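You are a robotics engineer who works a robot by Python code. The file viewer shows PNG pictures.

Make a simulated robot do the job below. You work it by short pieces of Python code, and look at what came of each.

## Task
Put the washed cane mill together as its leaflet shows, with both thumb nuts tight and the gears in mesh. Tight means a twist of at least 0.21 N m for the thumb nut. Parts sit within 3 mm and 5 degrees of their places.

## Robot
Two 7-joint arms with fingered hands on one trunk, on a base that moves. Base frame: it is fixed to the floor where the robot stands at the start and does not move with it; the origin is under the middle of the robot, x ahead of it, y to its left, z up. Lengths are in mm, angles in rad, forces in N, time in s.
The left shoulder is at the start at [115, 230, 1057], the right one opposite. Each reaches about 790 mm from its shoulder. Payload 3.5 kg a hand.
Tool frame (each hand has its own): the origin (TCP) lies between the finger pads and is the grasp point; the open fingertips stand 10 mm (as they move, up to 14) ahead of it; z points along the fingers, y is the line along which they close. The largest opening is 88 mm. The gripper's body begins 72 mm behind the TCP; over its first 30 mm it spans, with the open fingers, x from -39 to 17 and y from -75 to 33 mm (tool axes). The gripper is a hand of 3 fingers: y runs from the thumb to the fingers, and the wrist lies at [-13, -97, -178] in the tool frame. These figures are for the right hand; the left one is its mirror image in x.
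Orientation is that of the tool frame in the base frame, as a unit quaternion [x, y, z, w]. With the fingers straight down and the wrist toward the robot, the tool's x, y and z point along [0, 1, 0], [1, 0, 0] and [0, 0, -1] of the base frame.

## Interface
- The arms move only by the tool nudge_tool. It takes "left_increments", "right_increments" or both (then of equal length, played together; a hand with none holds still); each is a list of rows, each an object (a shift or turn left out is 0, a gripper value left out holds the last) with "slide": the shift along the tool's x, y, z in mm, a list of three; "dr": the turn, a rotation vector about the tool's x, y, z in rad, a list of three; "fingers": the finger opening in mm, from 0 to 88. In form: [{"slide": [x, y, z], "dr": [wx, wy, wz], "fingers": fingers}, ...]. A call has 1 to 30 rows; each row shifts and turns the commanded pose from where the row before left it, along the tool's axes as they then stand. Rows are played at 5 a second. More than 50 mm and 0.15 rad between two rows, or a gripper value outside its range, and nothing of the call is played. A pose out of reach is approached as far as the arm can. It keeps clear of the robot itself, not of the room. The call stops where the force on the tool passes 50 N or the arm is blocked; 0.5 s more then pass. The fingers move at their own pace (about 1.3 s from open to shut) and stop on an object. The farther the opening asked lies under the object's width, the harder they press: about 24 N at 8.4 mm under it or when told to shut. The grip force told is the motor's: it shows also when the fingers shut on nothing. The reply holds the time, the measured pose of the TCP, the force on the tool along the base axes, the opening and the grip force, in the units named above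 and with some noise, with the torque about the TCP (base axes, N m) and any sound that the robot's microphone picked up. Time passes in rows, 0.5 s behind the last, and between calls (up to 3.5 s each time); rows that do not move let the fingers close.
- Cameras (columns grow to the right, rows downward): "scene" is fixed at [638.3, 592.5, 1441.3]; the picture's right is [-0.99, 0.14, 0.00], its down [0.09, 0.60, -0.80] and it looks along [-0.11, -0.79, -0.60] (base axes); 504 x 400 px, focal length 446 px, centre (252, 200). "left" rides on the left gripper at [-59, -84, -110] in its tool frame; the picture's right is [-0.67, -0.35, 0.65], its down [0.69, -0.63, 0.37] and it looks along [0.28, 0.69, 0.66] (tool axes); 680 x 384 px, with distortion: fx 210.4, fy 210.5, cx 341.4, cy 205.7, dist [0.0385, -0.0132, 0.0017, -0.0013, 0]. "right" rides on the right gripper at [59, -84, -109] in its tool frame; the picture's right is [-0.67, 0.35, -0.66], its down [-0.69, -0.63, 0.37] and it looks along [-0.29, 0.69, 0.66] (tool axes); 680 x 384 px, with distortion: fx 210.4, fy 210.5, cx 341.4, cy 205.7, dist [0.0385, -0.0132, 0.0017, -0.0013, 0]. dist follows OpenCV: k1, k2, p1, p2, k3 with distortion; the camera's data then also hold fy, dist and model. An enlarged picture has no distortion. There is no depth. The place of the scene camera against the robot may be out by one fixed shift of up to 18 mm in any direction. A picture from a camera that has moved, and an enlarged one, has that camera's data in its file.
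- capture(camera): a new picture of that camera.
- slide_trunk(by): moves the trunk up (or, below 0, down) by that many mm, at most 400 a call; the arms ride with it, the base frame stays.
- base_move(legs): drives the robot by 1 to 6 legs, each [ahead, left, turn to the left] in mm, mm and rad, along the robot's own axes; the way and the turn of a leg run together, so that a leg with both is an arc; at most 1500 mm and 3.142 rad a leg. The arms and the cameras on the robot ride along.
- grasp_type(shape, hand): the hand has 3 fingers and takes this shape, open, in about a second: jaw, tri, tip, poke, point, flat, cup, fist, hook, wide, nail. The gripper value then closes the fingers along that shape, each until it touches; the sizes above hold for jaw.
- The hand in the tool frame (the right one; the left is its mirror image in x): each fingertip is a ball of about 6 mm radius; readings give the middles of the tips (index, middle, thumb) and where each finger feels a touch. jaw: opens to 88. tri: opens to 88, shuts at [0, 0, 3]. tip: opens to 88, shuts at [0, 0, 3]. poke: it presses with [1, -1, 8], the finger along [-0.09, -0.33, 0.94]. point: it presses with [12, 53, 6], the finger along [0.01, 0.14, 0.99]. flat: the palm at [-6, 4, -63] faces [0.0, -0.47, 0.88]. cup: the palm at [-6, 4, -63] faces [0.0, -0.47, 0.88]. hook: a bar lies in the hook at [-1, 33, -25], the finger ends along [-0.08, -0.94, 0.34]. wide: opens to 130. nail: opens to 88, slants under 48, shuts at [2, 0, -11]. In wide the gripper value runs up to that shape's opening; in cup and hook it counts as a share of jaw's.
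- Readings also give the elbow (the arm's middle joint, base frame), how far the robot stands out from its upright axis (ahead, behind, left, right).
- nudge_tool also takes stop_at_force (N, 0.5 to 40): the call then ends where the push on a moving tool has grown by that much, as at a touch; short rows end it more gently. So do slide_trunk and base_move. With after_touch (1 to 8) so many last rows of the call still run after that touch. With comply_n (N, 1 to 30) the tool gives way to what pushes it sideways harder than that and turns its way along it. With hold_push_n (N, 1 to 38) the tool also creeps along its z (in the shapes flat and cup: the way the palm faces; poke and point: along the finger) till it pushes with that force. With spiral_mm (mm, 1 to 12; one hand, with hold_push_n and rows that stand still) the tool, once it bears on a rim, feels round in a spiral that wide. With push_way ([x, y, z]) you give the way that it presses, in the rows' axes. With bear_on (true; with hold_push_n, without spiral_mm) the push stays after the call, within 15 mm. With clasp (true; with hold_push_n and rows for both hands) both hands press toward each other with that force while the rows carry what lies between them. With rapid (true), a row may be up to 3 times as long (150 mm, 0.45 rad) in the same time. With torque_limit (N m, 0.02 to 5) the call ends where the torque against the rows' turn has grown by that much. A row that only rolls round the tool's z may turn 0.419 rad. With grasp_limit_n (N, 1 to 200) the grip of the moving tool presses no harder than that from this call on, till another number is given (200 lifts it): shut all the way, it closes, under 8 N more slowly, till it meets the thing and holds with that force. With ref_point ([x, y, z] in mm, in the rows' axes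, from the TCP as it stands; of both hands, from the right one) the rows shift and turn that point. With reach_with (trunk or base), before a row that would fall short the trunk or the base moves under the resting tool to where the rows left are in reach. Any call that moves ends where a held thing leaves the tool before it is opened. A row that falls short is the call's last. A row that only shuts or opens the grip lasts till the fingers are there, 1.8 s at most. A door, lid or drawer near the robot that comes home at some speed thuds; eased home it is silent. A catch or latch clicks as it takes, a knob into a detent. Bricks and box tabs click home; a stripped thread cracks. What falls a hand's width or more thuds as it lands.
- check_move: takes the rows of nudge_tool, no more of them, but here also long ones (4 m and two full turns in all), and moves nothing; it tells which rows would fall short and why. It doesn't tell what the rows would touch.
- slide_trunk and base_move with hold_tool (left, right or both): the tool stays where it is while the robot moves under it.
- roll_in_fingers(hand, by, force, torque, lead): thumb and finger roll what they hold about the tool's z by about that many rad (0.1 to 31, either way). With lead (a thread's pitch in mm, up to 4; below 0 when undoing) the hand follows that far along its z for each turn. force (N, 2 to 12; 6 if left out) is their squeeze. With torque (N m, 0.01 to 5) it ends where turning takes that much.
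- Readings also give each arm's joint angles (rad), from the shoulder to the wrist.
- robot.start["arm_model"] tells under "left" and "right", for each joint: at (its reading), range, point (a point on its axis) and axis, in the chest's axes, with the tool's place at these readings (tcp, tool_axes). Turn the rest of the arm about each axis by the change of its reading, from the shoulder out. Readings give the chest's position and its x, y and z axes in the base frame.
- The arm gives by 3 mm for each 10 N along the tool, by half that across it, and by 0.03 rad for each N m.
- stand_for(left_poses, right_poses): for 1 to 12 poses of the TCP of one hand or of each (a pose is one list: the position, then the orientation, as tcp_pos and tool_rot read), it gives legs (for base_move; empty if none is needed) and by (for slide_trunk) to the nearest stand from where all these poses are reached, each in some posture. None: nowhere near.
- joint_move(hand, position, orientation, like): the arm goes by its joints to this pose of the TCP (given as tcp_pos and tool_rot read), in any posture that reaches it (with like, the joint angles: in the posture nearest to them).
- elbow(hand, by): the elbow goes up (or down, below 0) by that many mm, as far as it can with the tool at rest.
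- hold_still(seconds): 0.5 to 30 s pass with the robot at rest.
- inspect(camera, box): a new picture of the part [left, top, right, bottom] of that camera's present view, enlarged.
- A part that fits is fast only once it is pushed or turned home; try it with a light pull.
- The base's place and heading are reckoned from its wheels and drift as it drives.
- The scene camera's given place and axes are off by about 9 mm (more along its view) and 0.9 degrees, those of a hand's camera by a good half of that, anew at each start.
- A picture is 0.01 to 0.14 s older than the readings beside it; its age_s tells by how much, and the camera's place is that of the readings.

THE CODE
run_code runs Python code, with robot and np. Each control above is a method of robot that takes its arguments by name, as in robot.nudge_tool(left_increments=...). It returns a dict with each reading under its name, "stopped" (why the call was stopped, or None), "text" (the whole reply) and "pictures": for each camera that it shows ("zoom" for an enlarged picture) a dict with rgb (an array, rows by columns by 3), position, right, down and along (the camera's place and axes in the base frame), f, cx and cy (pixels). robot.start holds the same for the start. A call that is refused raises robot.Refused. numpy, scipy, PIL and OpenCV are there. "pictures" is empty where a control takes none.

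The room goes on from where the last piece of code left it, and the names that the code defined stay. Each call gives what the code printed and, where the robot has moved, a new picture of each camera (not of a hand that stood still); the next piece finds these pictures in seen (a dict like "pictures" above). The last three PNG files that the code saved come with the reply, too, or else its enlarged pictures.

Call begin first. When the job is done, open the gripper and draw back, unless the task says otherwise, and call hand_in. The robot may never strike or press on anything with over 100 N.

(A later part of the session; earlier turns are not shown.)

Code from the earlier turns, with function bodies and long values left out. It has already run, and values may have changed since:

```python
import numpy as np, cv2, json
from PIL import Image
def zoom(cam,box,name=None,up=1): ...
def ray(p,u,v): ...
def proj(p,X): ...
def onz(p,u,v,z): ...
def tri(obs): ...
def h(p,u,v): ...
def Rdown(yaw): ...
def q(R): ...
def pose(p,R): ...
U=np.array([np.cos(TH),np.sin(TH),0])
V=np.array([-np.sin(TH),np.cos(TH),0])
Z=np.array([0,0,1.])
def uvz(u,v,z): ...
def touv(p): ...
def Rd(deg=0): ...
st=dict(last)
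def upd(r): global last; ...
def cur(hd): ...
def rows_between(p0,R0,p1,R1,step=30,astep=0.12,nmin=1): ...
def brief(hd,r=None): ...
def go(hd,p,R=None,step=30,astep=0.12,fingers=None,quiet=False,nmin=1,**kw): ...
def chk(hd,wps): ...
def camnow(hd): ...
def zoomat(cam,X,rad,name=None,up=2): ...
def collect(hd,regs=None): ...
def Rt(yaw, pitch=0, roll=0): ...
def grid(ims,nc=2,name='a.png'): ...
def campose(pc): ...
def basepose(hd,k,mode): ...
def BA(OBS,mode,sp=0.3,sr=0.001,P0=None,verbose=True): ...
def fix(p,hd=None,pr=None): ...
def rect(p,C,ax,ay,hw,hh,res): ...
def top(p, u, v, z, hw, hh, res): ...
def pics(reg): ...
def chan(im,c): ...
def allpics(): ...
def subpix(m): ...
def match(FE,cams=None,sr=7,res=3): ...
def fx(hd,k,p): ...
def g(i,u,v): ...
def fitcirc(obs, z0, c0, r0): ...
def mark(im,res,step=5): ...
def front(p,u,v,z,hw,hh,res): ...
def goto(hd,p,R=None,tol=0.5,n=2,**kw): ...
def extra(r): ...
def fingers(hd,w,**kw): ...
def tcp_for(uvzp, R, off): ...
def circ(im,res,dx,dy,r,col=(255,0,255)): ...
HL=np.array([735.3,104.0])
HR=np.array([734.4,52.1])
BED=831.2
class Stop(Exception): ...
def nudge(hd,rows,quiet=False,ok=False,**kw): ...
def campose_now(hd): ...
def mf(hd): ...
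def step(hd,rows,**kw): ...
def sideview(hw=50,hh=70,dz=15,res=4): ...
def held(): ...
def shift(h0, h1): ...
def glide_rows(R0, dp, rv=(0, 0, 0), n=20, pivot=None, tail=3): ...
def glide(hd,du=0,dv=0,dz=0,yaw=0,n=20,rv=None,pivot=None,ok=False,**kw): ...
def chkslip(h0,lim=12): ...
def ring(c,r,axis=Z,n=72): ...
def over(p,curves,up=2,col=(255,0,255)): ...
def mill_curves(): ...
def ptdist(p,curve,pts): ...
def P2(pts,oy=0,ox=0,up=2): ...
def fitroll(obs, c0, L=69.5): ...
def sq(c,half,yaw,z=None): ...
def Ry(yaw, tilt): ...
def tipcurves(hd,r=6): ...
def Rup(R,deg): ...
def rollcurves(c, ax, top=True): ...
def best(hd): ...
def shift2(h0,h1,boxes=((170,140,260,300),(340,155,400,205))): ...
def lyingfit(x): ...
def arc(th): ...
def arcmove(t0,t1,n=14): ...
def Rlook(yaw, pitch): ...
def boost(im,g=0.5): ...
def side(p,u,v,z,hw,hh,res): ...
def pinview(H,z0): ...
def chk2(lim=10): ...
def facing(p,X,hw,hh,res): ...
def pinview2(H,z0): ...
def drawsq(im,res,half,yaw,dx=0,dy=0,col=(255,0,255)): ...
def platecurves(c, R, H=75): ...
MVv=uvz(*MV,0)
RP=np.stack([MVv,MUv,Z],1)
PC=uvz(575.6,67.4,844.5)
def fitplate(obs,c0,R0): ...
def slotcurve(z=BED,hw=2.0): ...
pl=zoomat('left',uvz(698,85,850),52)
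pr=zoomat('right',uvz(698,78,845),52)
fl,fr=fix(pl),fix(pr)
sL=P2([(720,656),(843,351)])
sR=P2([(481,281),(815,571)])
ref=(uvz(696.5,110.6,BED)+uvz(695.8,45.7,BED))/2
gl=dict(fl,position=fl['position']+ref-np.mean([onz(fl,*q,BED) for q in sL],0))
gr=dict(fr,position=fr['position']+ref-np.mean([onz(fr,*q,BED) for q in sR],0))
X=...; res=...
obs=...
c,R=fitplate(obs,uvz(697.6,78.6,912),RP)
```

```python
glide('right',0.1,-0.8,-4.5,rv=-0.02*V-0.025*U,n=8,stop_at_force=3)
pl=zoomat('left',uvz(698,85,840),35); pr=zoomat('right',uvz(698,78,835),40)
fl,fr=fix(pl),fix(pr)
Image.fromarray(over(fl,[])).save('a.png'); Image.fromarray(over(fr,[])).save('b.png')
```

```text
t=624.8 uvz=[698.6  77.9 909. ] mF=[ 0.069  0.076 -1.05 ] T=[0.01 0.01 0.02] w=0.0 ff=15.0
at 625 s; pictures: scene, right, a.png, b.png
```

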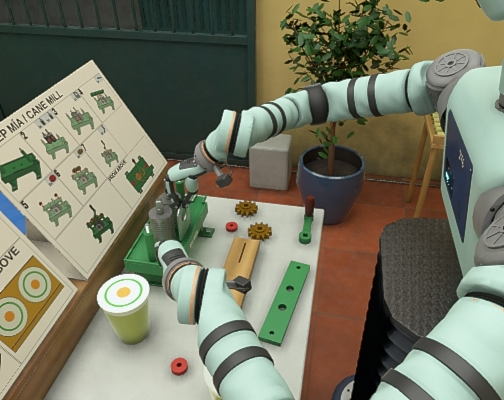

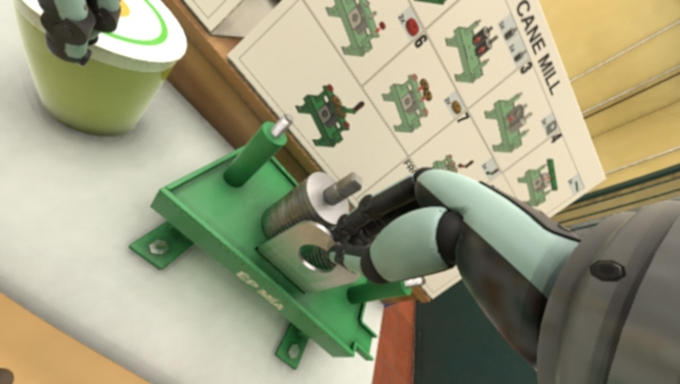

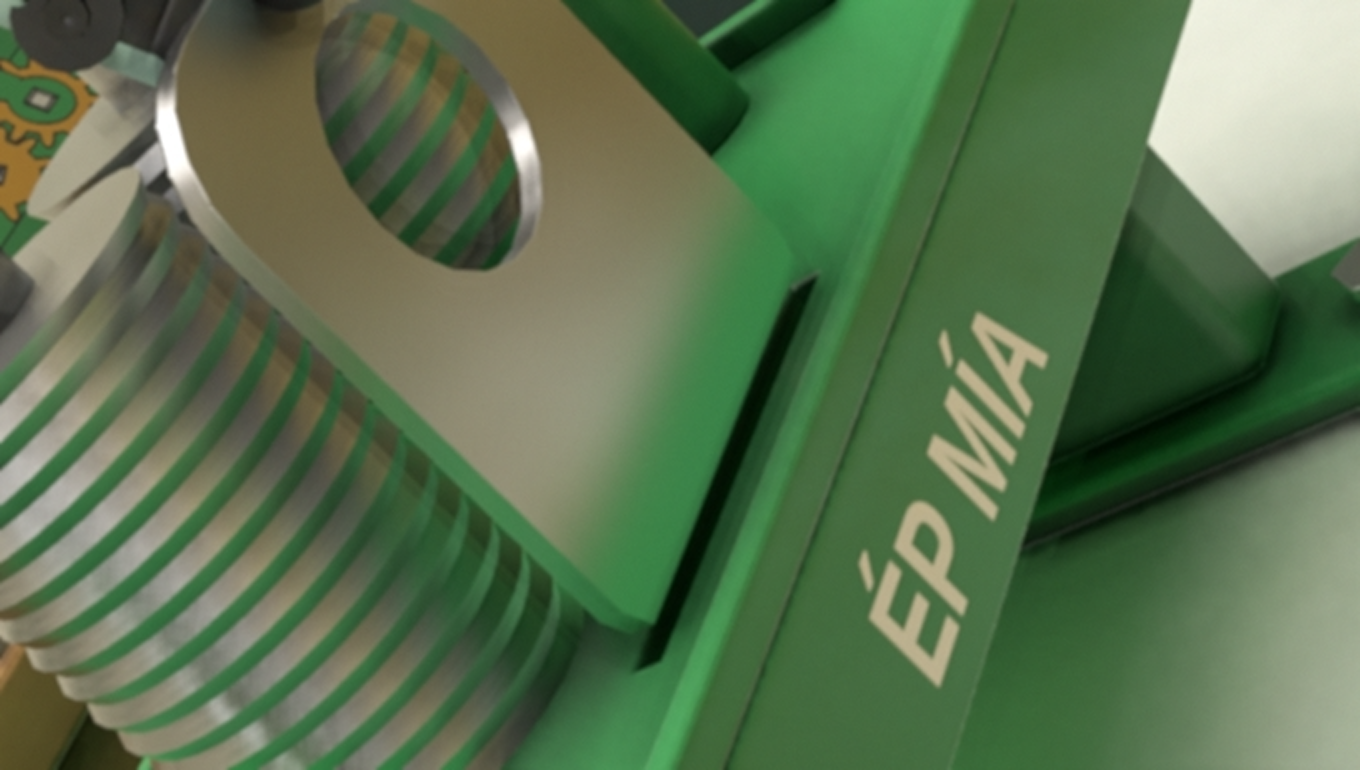

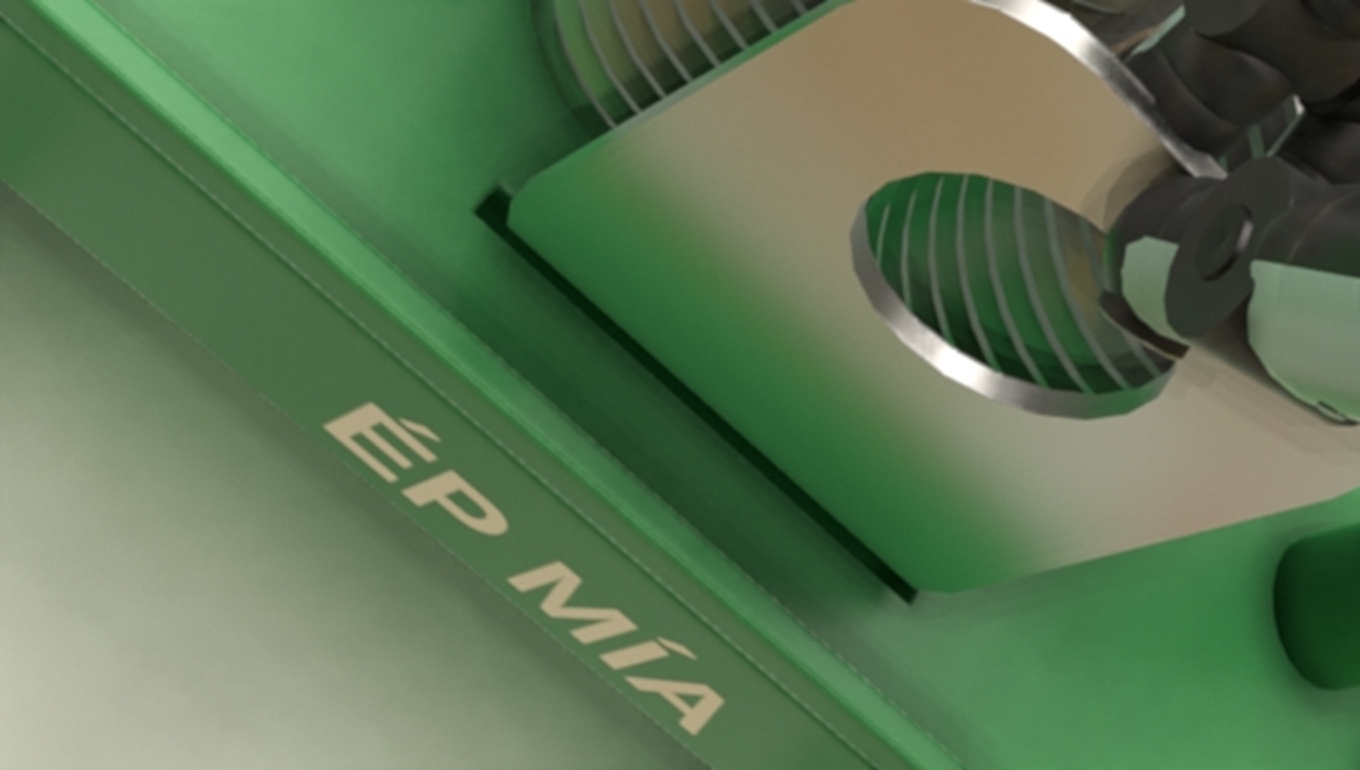

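```python
sL=P2([(661,660),(820,273)]); sR=P2([(473,211),(913,605)])
gl=dict(fl,position=fl['position']+ref-np.mean([onz(fl,*q,BED) for q in sL],0)); gr=dict(fr,position=fr['position']+ref-np.mean([onz(fr,*q,BED) for q in sR],0))
Xs=[]
for a,b in [((654,625),(507,225)),((795,265),(919,591))]:
    X,res=tri([(gl,*P2([a])[0]),(gr,*P2([b])[0])]); print(touv(X).round(1),res); Xs.append(X)
d=touv(ref-np.mean(Xs,0))+[0.5,0,0]; print(d)
if abs(d[0])<1.2 and abs(d[1])<1.5:
    glide('right',d[0],d[1],-1,n=4,stop_at_force=3)
    glide('right',0,0,-8,n=10,stop_at_force=2.5,ok=True)
    pl=zoomat('left',uvz(698,85,870),65); pr=zoomat('right',uvz(705,78,860),60)
    Image.fromarray(over(pl,[])).save('a.png'); Image.fromarray(over(pr,[])).save('b.png')
```

```text
[696.3 107.8 833.9] [0.0, 0.0]
[695.9  47.3 834.2] [0.2, 0.2]
[ 0.525  0.59  -2.854]
t=626.4 uvz=[698.7  78.4 907.4] mF=[ 0.115 -0.214 -1.09 ] T=[0.01 0.   0.02] w=0.0 ff=15.3  
t=628.3 uvz=[698.9  78.3 906.7] mF=None T=[-0.02  0.02  0.03] w=0.0 ff=14.9 stopped in row 7 (right hand): the force on the tool changed by as much as was asked; the commanded pose now lies on the row's line, as far along as the tool got
at 628 s; pictures: scene, right, a.png, b.png
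```

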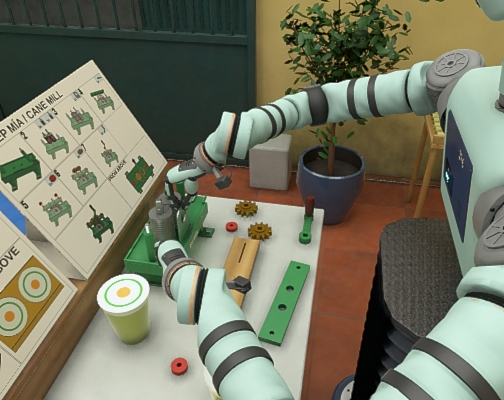

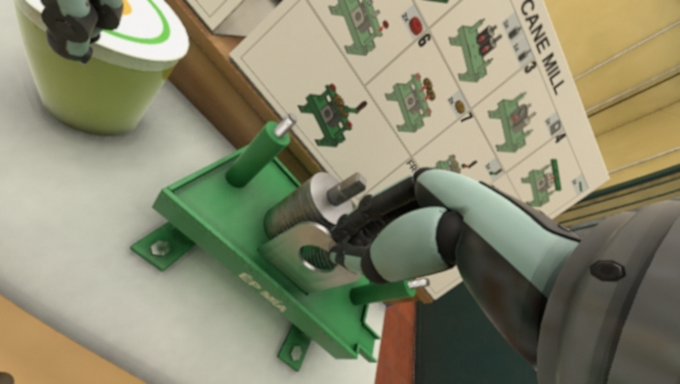

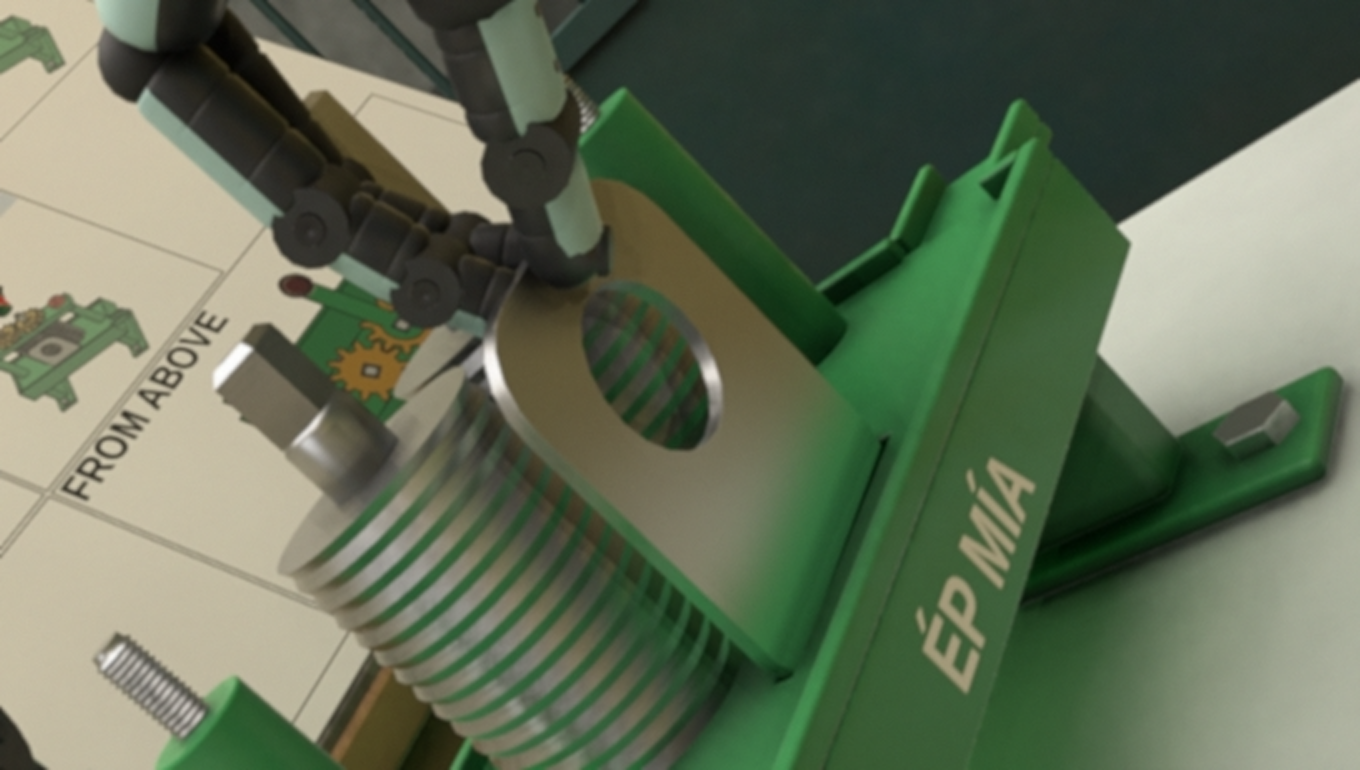

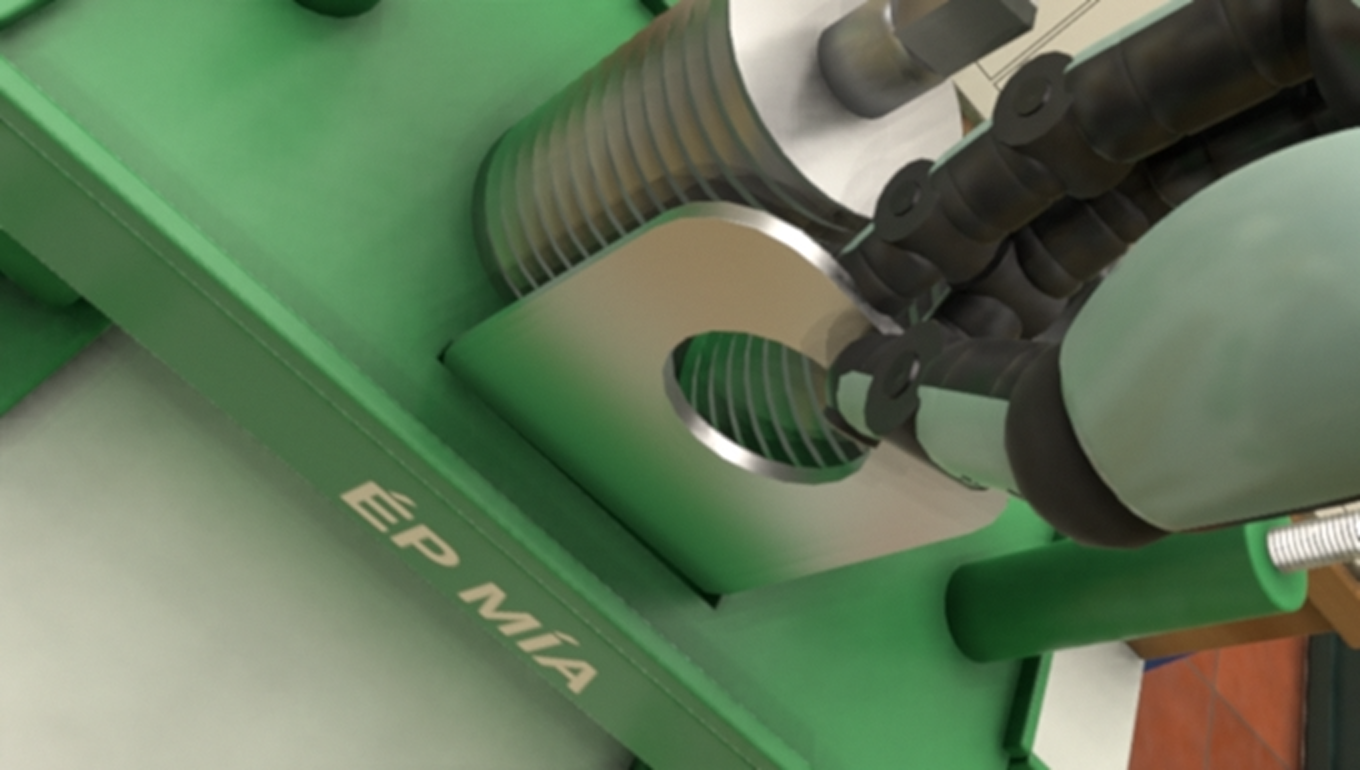

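```python
r=upd(robot.hold_still(seconds=0.5)); print(mf('right'))
ims=[]
for cam,X in [('left',uvz(698,108,833)),('left',uvz(698,50,833)),('right',uvz(698,105,833)),('right',uvz(698,52,833))]:
    p=zoomat(cam,X,10); im=p['rgb']; h,w=im.shape[:2]
    im=im[h//4:3*h//4,w//4:3*w//4]
    im=np.clip((im/255.)**0.6*255,0,255).astype(np.uint8)
    ims.append(cv2.resize(im,None,fx=2,fy=2,interpolation=cv2.INTER_CUBIC))
grid(ims,2,'a.png')
```

```text
[-0.097  0.41   0.31 ]
at 629 s; pictures: scene, a.png
```

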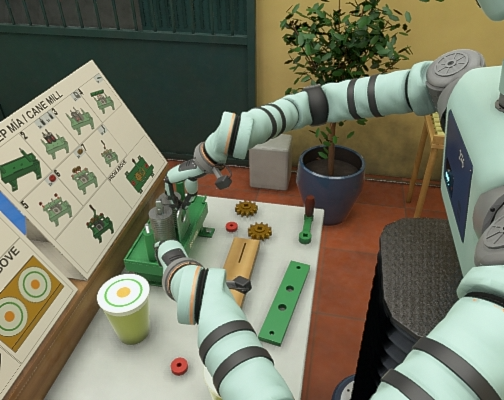

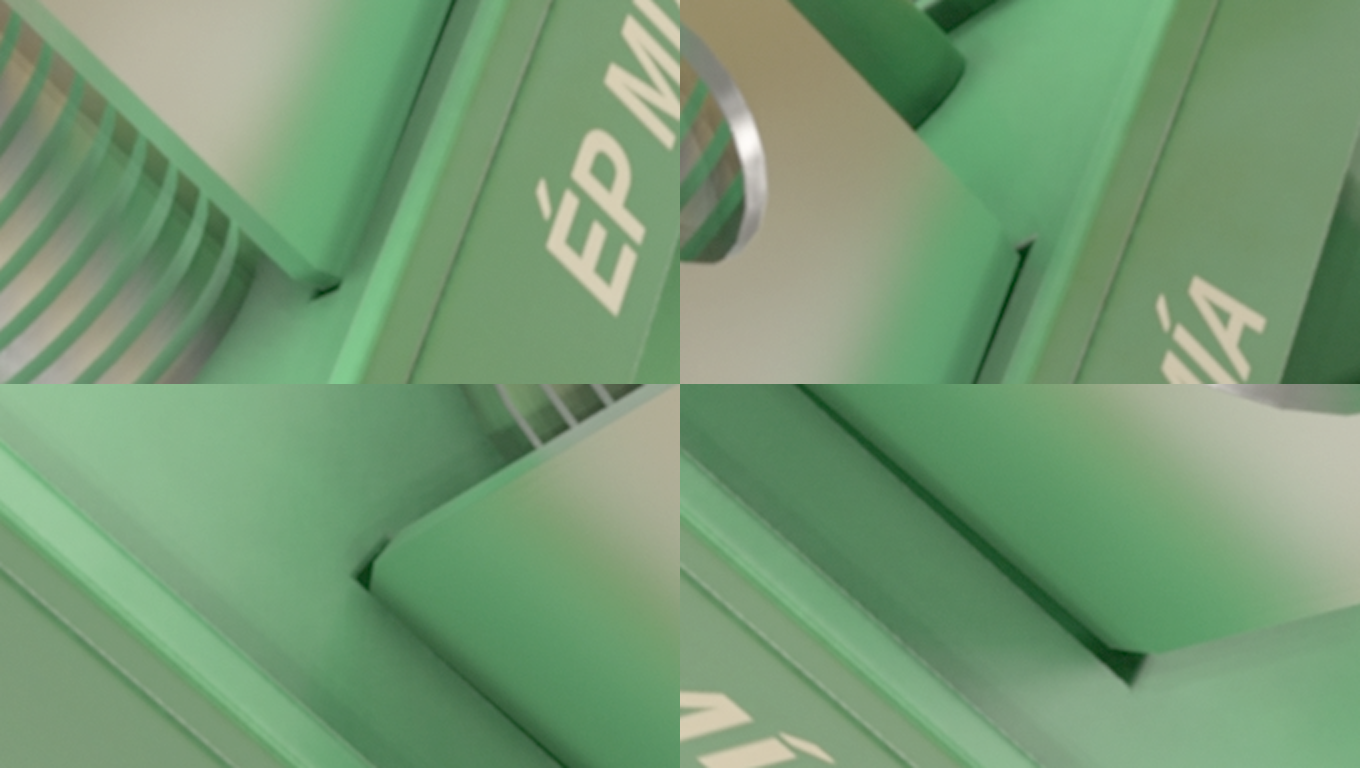

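```python
glide('right',0,0,1.2,yaw=-1.1,n=4)
glide('right',0,0,-9,n=12,stop_at_force=2.5,ok=True)
def ends():
    ims=[]
    for cam,X in [('left',uvz(698,108,833)),('left',uvz(698,50,833)),('right',uvz(698,105,833)),('right',uvz(698,52,833))]:
        p=zoomat(cam,X,10); im=p['rgb']; h,w=im.shape[:2]
        im=im[h//4:3*h//4,w//4:3*w//4]
        im=np.clip((im/255.)**0.6*255,0,255).astype(np.uint8)
        ims.append(cv2.resize(im,None,fx=2,fy=2,interpolation=cv2.INTER_CUBIC))
    grid(ims,2,'a.png')
ends()
```

```text
t=630.2 uvz=[697.5  77.4 907.2] mF=[ 0.102 -0.082 -0.83 ] T=[-0.01  0.02 -0.01] w=0.0 ff=15.1  
t=633.4 uvz=[698.   78.6 898.2] mF=[ 0.088  0.051 -0.86 ] T=[-0.   -0.02 -0.01] w=0.0 ff=15.1
at 633 s; pictures: scene, right, a.png
```

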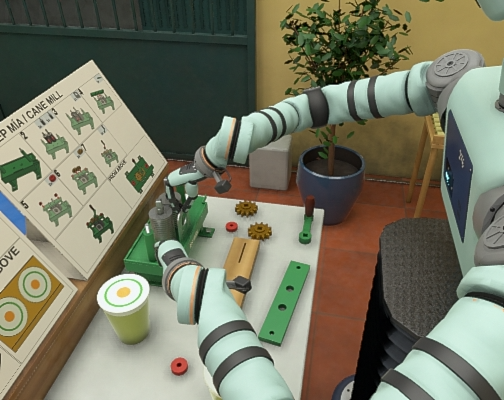

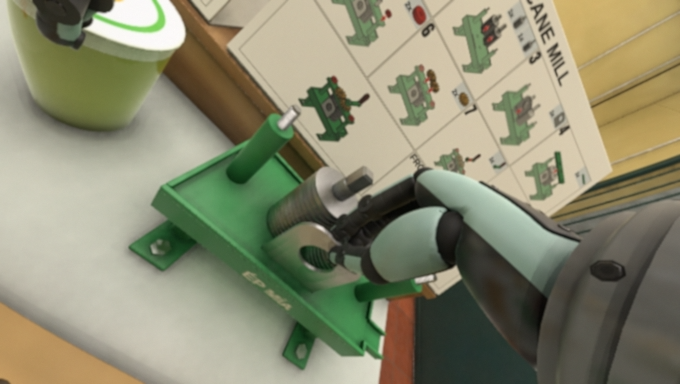

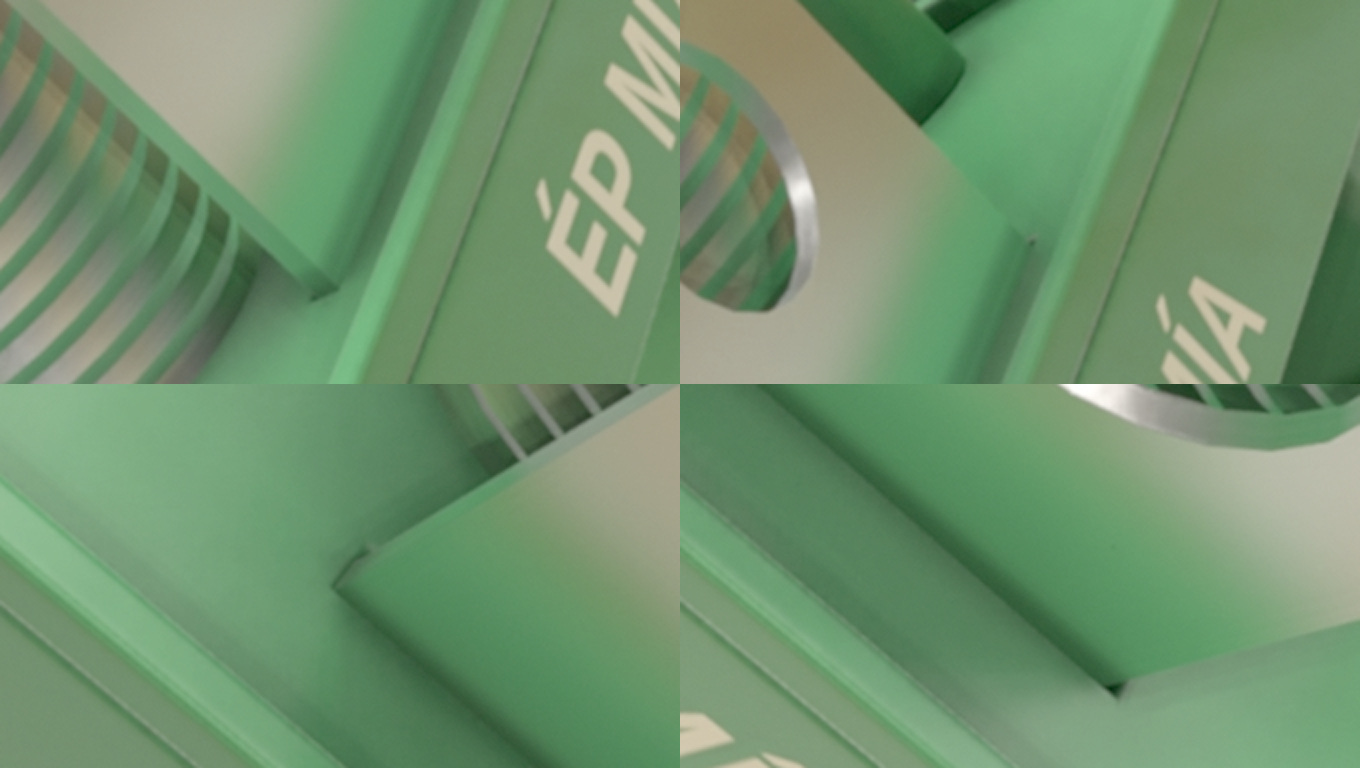

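```python
glide('right',0,0,-7,n=12,stop_at_force=2.5,ok=True)
r=upd(robot.hold_still(seconds=0.5)); print(mf('right'), st['right_fingertips']); print(r['text'][:1500])
pl=zoomat('left',uvz(705,78,890),55); pr=zoomat('right',uvz(710,78,880),55)
Image.fromarray(over(pl,[])).save('a.png'); Image.fromarray(over(pr,[])).save('b.png')
```

```text
t=635.9 uvz=[697.5  79.5 893.5] mF=None T=[-0.03 -0.02  0.02] w=0.0 ff=14.8 stopped in row 10 (right hand): the force on the tool changed by as much as was asked; the commanded pose now lies on the row's line, as far along as the tool got 
[-1.884  1.936 -0.92 ] [[6.1, 4.4, 2.7], [-6.9, 3.9, 2.0], [-0.2, -5.9, 2.4]]
time_s: 636.4
left_tcp_pos: [709.3, 26.5, 894.4]
left_tool_rot: [0.947, 0.192, 0.055, 0.253]
left_ft_force: [-1.5, -0.8, 0.1]
left_mean force: [-0.1, -0.26, -0.11]
left_torque: [-0.04, 0.0, 0.0]
left_grip_width: 24.6
left_finger_force: 0.1
left_shape: jaw
left_fingertips: [[-4.5, 18.2, 3.0], [8.7, 19.4, 2.4], [0.0, -19.0, 2.1]]
left_joint angles: [0.874, 1.005, -0.852, 1.862, 1.087, -0.468, 0.335]
left_elbow: [532.1, 453.5, 1014.6]
right_tcp_pos: [686.1, -150.0, 894.0]
right_tool_rot: [0.811, 0.582, 0.017, 0.058]
right_ft_force: [-1.3, 2.4, -0.4]
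right_mean force: [-1.16, 2.44, -0.92]
right_torque: [-0.02, -0.01, 0.01]
right_grip_width: 0.0
right_finger_force: 14.9
right_shape: tri
right_fingertips: [[6.1, 4.4, 2.7], [-6.9, 3.9, 2.0], [-0.2, -5.9, 2.4]]
right_touch: [[6.1, 1.2, 2.7], [-6.7, -0.2, 2.2], [-0.4, -2.1, 2.6]]
right_joint angles: [1.201, 0.611, -0.948, 1.684, 1.028, -1.761, 1.686]
right_elbow: [364.3, -314.5, 1024.4]
trunk travel left (down, up): [-208.0, 246.0]
robot x, y, heading: [142.3, 110.6, -0.331]
stands out: [632.0, 258.0, 524.0, 397.0]
chest position: [167.9, 103.3, 1129.8]
chest axes: [[0.9335, -0.319, -0.1638], [0.3232, 0.9463, -0.0009], [0.1553, -0.0521, 0.9865]]
at 636 s; pictures: scene, right, a.png, b.png
```

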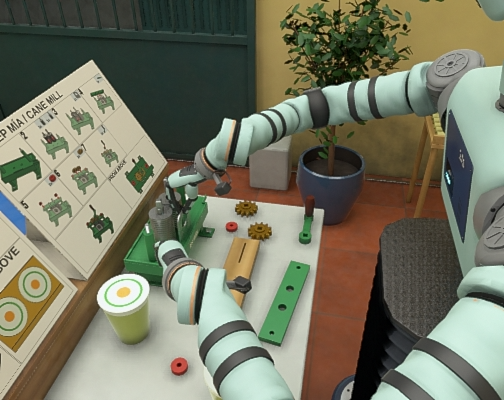

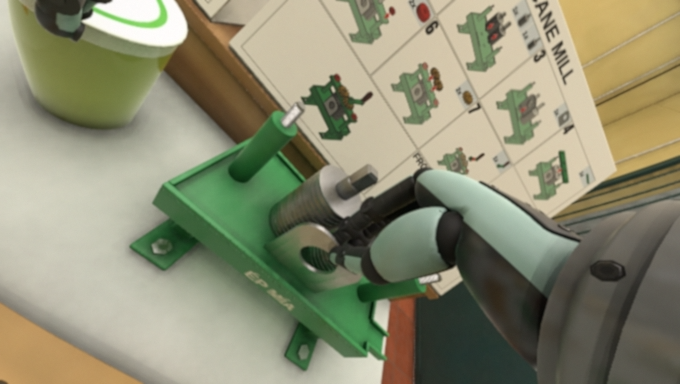

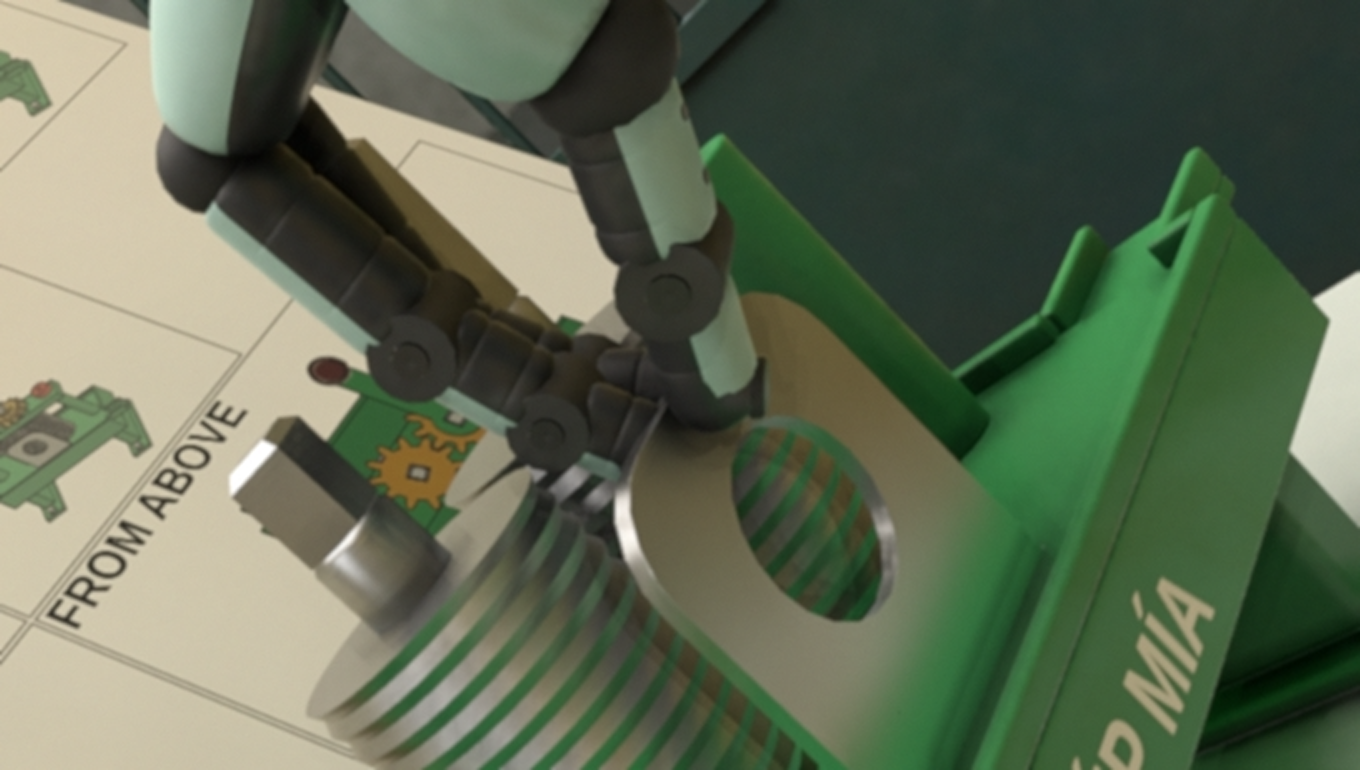

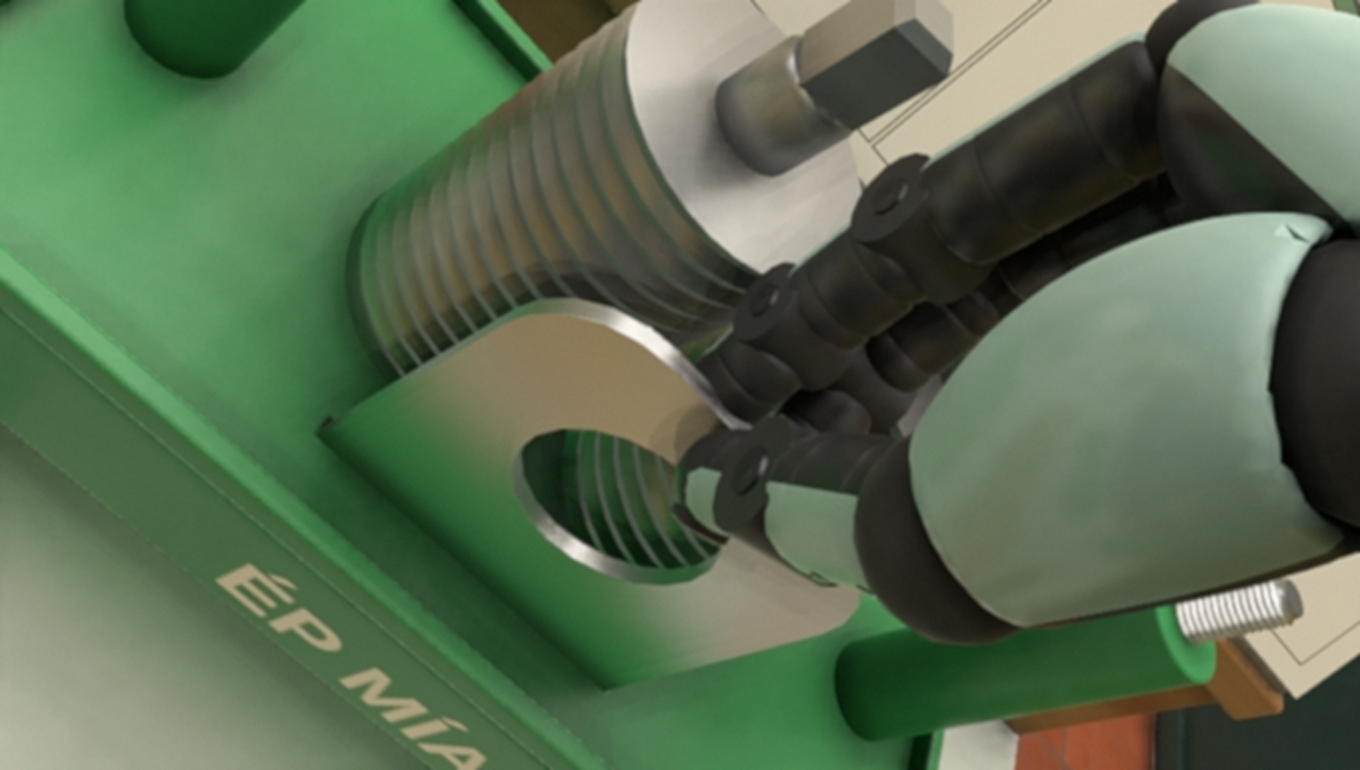

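```python
glide('right',0,0,4,n=6)
r=step('right',[{'fingers':7},{},{}],grasp_limit_n=200)
print(st['right_fingertips'])
pl=zoomat('left',uvz(705,78,880),55); Image.fromarray(over(pl,[])).save('a.png')
```

```text
t=638.2 uvz=[698.4  78.7 898.7] mF=[-0.083  0.088 -1.24 ] T=[0.01 0.04 0.04] w=0.0 ff=15.0  
t=639.6 uvz=[699.3  78.9 897.8] mF=[-0.343  0.169 -0.41 ] T=[-0.03 -0.01  0.  ] w=6.9 ff=0.1  
[[4.9, 9.5, 2.2], [-6.7, 7.3, 2.6], [-0.1, -10.7, 1.4]]
at 640 s; pictures: scene, right, a.png
```

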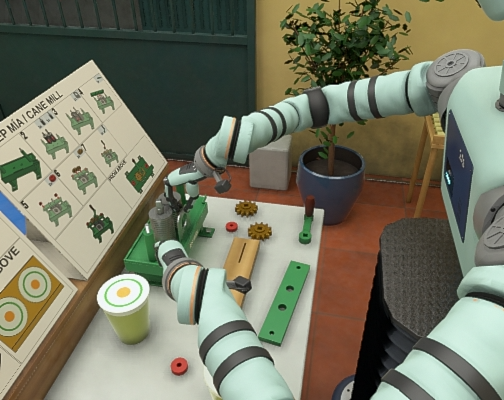

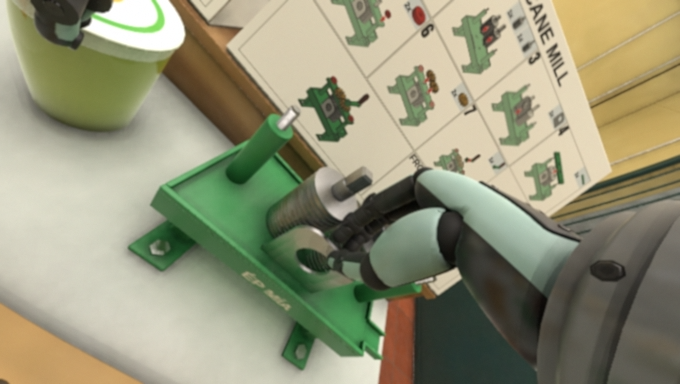

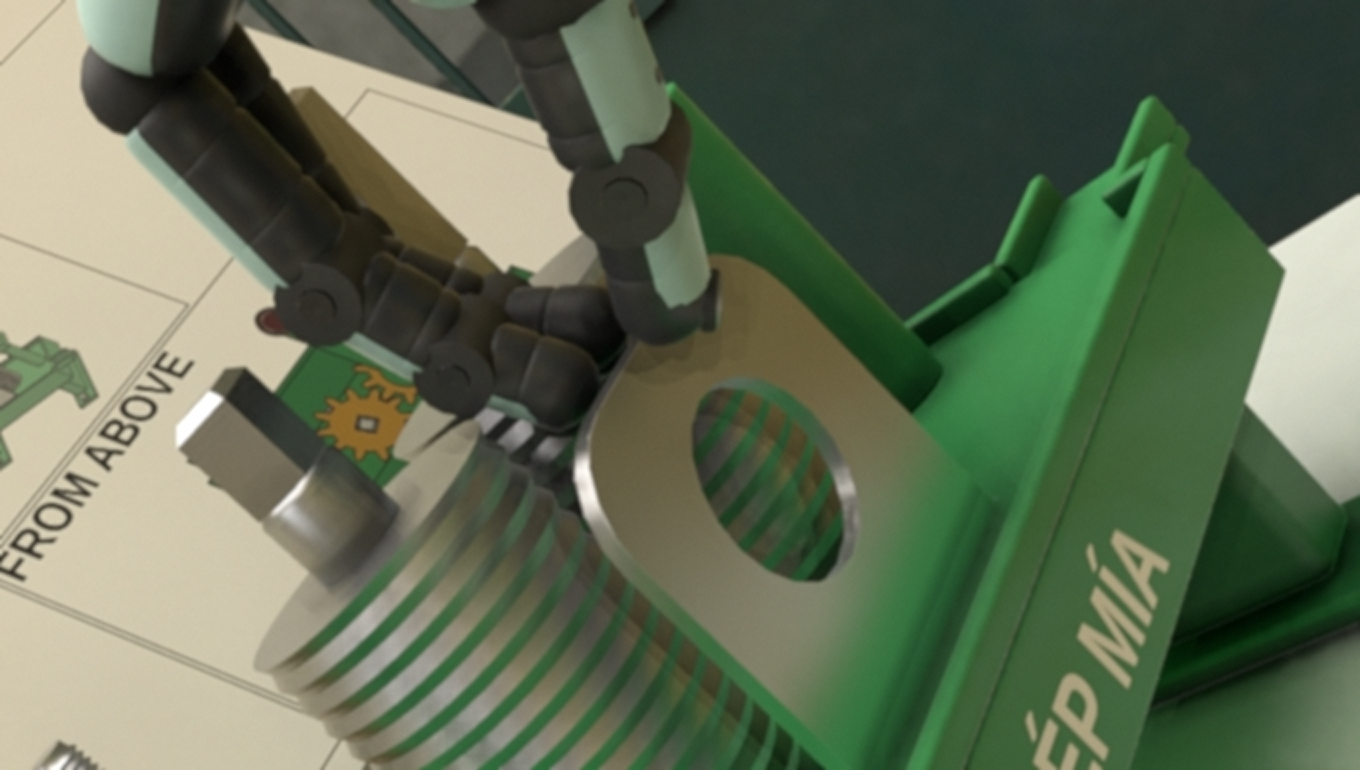

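```python
glide('right',0,0,14,n=6,stop_at_force=5)
glide('right',-25,0,50,n=10,stop_at_force=6)
pl=zoomat('left',uvz(705,78,880),65); pr=zoomat('right',uvz(710,78,870),65)
fl,fr=fix(pl),fix(pr)
Rp=np.stack([uvz(0.0105,1,0),uvz(1,-0.0105,0),Z],1)
cp=uvz(698.15,78.15,893.2)
rc=[ring(uvz(*HL,901.4),24),ring(uvz(*HR,901.4),24)]
Image.fromarray(over(fl,platecurves(cp,Rp,62)+[slotcurve()]+rc)).save('a.png'); Image.fromarray(over(fr,platecurves(cp,Rp,62)+[slotcurve()]+rc)).save('b.png')
```

```text
t=641.6 uvz=[699.   78.6 909.9] mF=[ 0.451  0.132 -0.22 ] T=[-0.04 -0.04 -0.02] w=6.8 ff=0.1  
t=645.1 uvz=[672.6  78.3 959.9] mF=[-0.127  0.062 -0.29 ] T=[-0.06  0.02 -0.04] w=6.8 ff=0.0
at 645 s; pictures: scene, right, a.png, b.png
```

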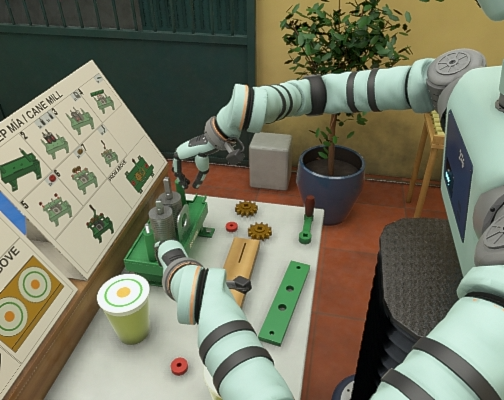

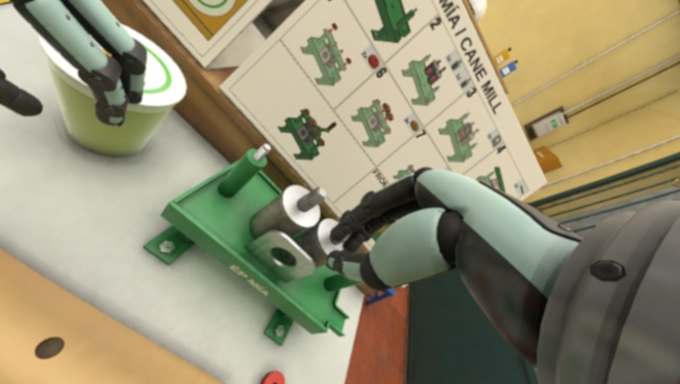

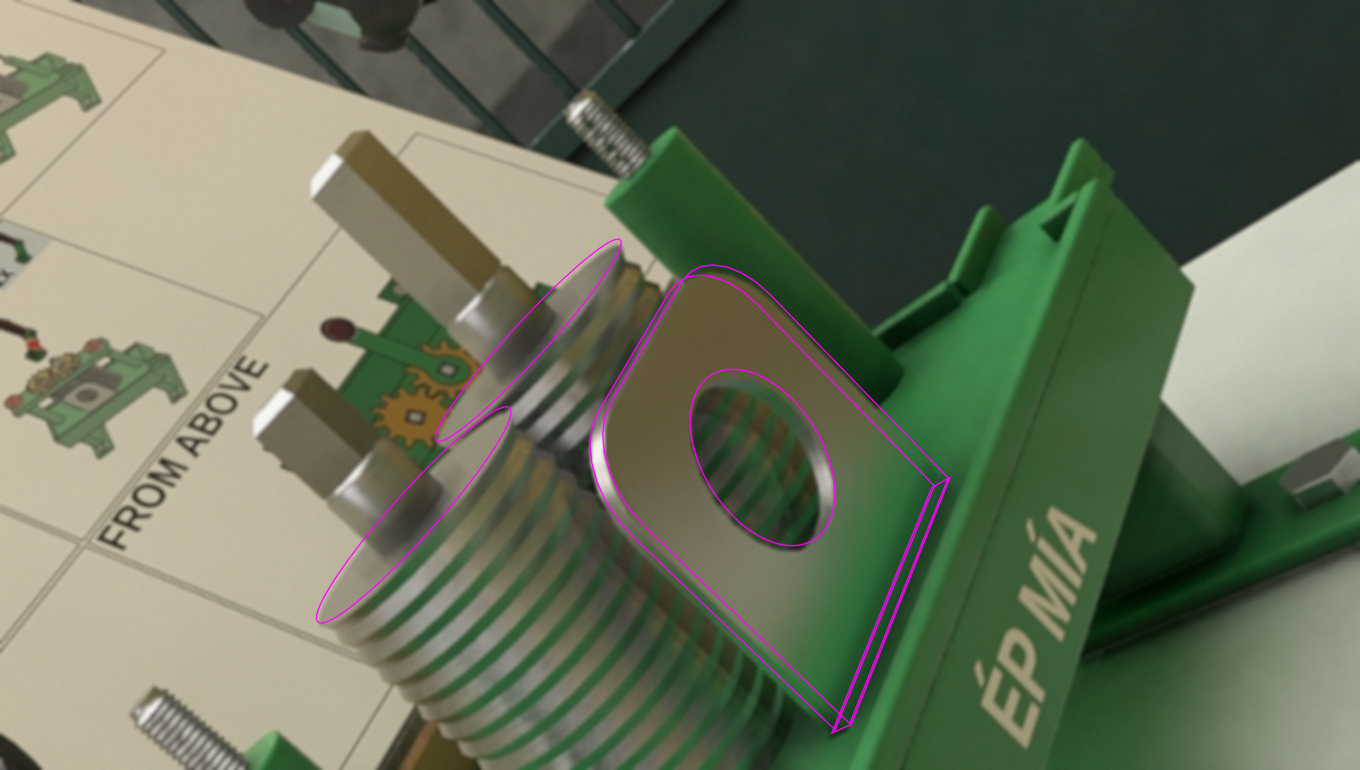

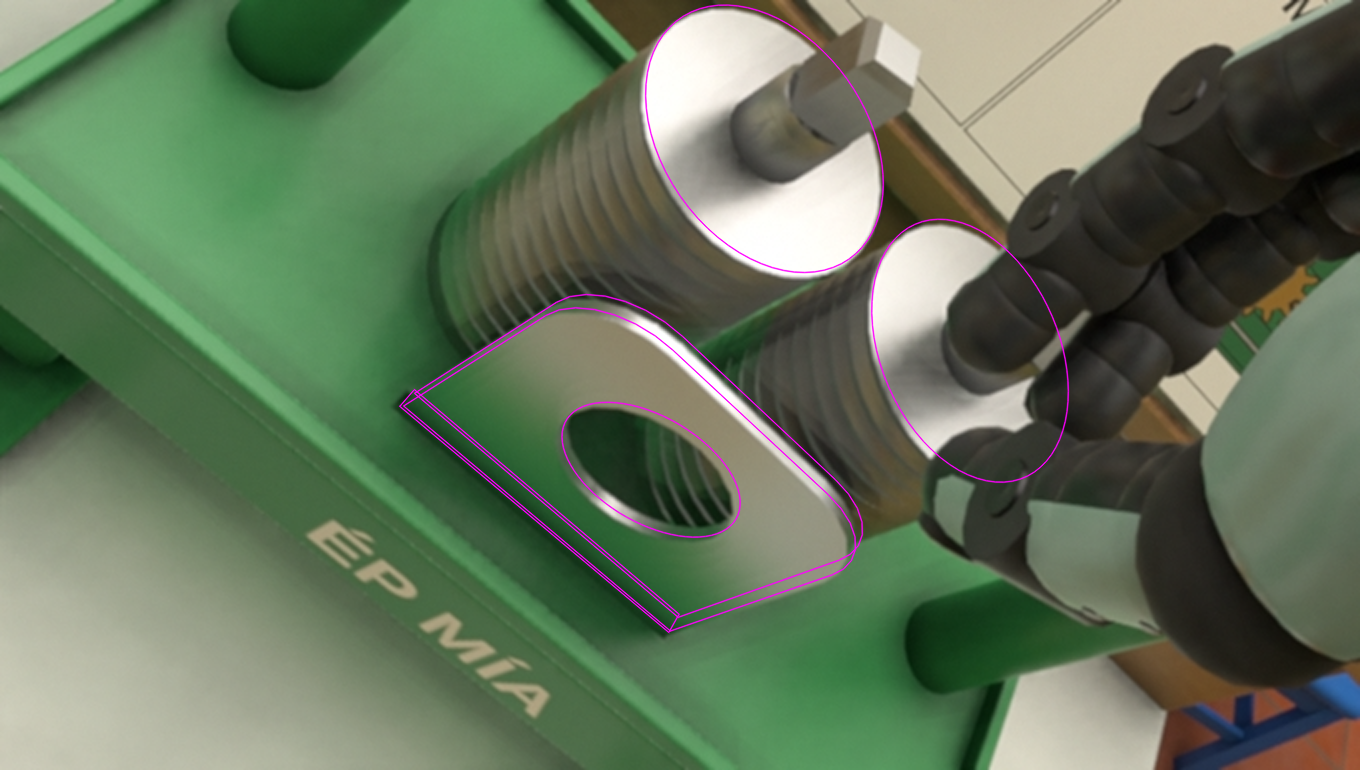

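```python
chk('right',[(uvz(560,120,940),Rt(-9)),(uvz(466,170,860),Rt(-9)),(uvz(466,170,770),Rt(-9))])
go('right',uvz(560,120,950),Rt(-9),fingers=70); print(touv(st['right_elbow']))
go('right',uvz(480,150,880),Rt(-9),stop_at_force=10); print(touv(st['right_elbow']), st['right_fingertips'])
```

```text
right hand would fall short: row 2 (row 2: joint 7 at its end (1 is at the shoulder); short by 9.0 mm and 0.0 rad; another posture of the arm reaches the last pose; with reach_with the robot looks for a place from which the rows are in reach)
right fingertips at the last pose, as now bent (base frame): [[509.0, 13.0, 768.0], [502.0, 1.0, 767.0], [490.0, 16.0, 769.0]]
t=646.5 right uvz=[560.7 121.1 949.3] yaw=-8.8 tilt=[ 0.5 -0.3] F=[ 0.1  0.9 -0.4] T=[0.01 0.04 0.02] w=71.2 ff=0.0 stop=None
[ 470.681 -161.69  1077.3  ]
t=651.4 right uvz=[480.1 150.  881.1] yaw=-8.8 tilt=[-0.3  0.2] F=[ 0.1  0.  -0.1] T=[ 0.01  0.   -0.02] w=71.2 ff=0.0 stop=None
[ 478.658 -117.462 1085.1  ] [[8.3, 41.1, 4.0], [-7.4, 40.6, 4.2], [0.4, -40.8, 3.4]]
at 651 s; pictures: scene, right
```

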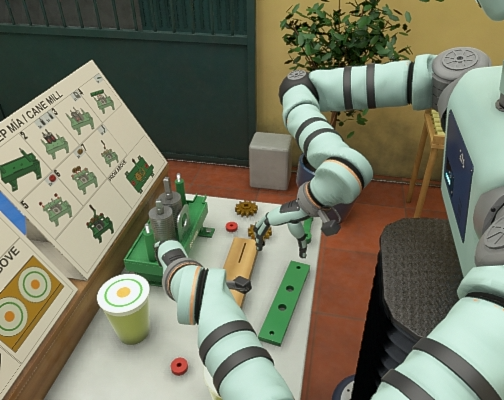

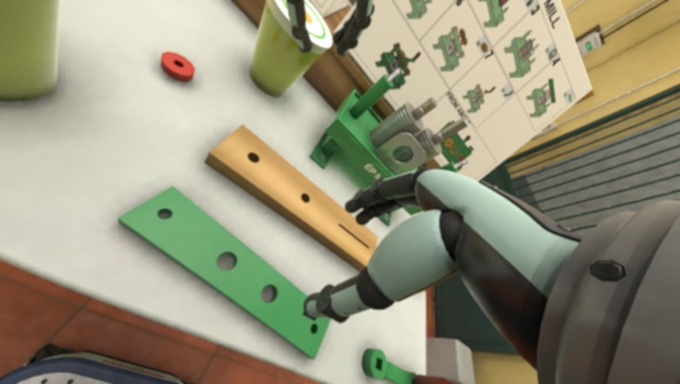

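```python
pb=zoomat('right',uvz(466,175,772.5),100); fb=fix(pb)
im=top(fb,466,170,772.5,120,55,5.5)
Image.fromarray(mark(im,5.5,10)).save('a.png')
print(st['right_joint angles'])
for j in robot.start['arm_model']['right']['joints'] if 'joints' in robot.start['arm_model']['right'] else []: print(j['range'])
chk('right',[(uvz(466,170,820),Rt(-9)),(uvz(466,170,770),Rt(-9))])
```

```text
[1.503, 0.49, -1.421, 2.206, 1.677, -2.388, 3.007]
every row is in reach
right fingertips at the last pose, as now bent (base frame): [[536.0, -1.0, 767.0], [528.0, -13.0, 767.0], [460.0, 31.0, 768.0]]
at 651 s; pictures: scene, a.png
```

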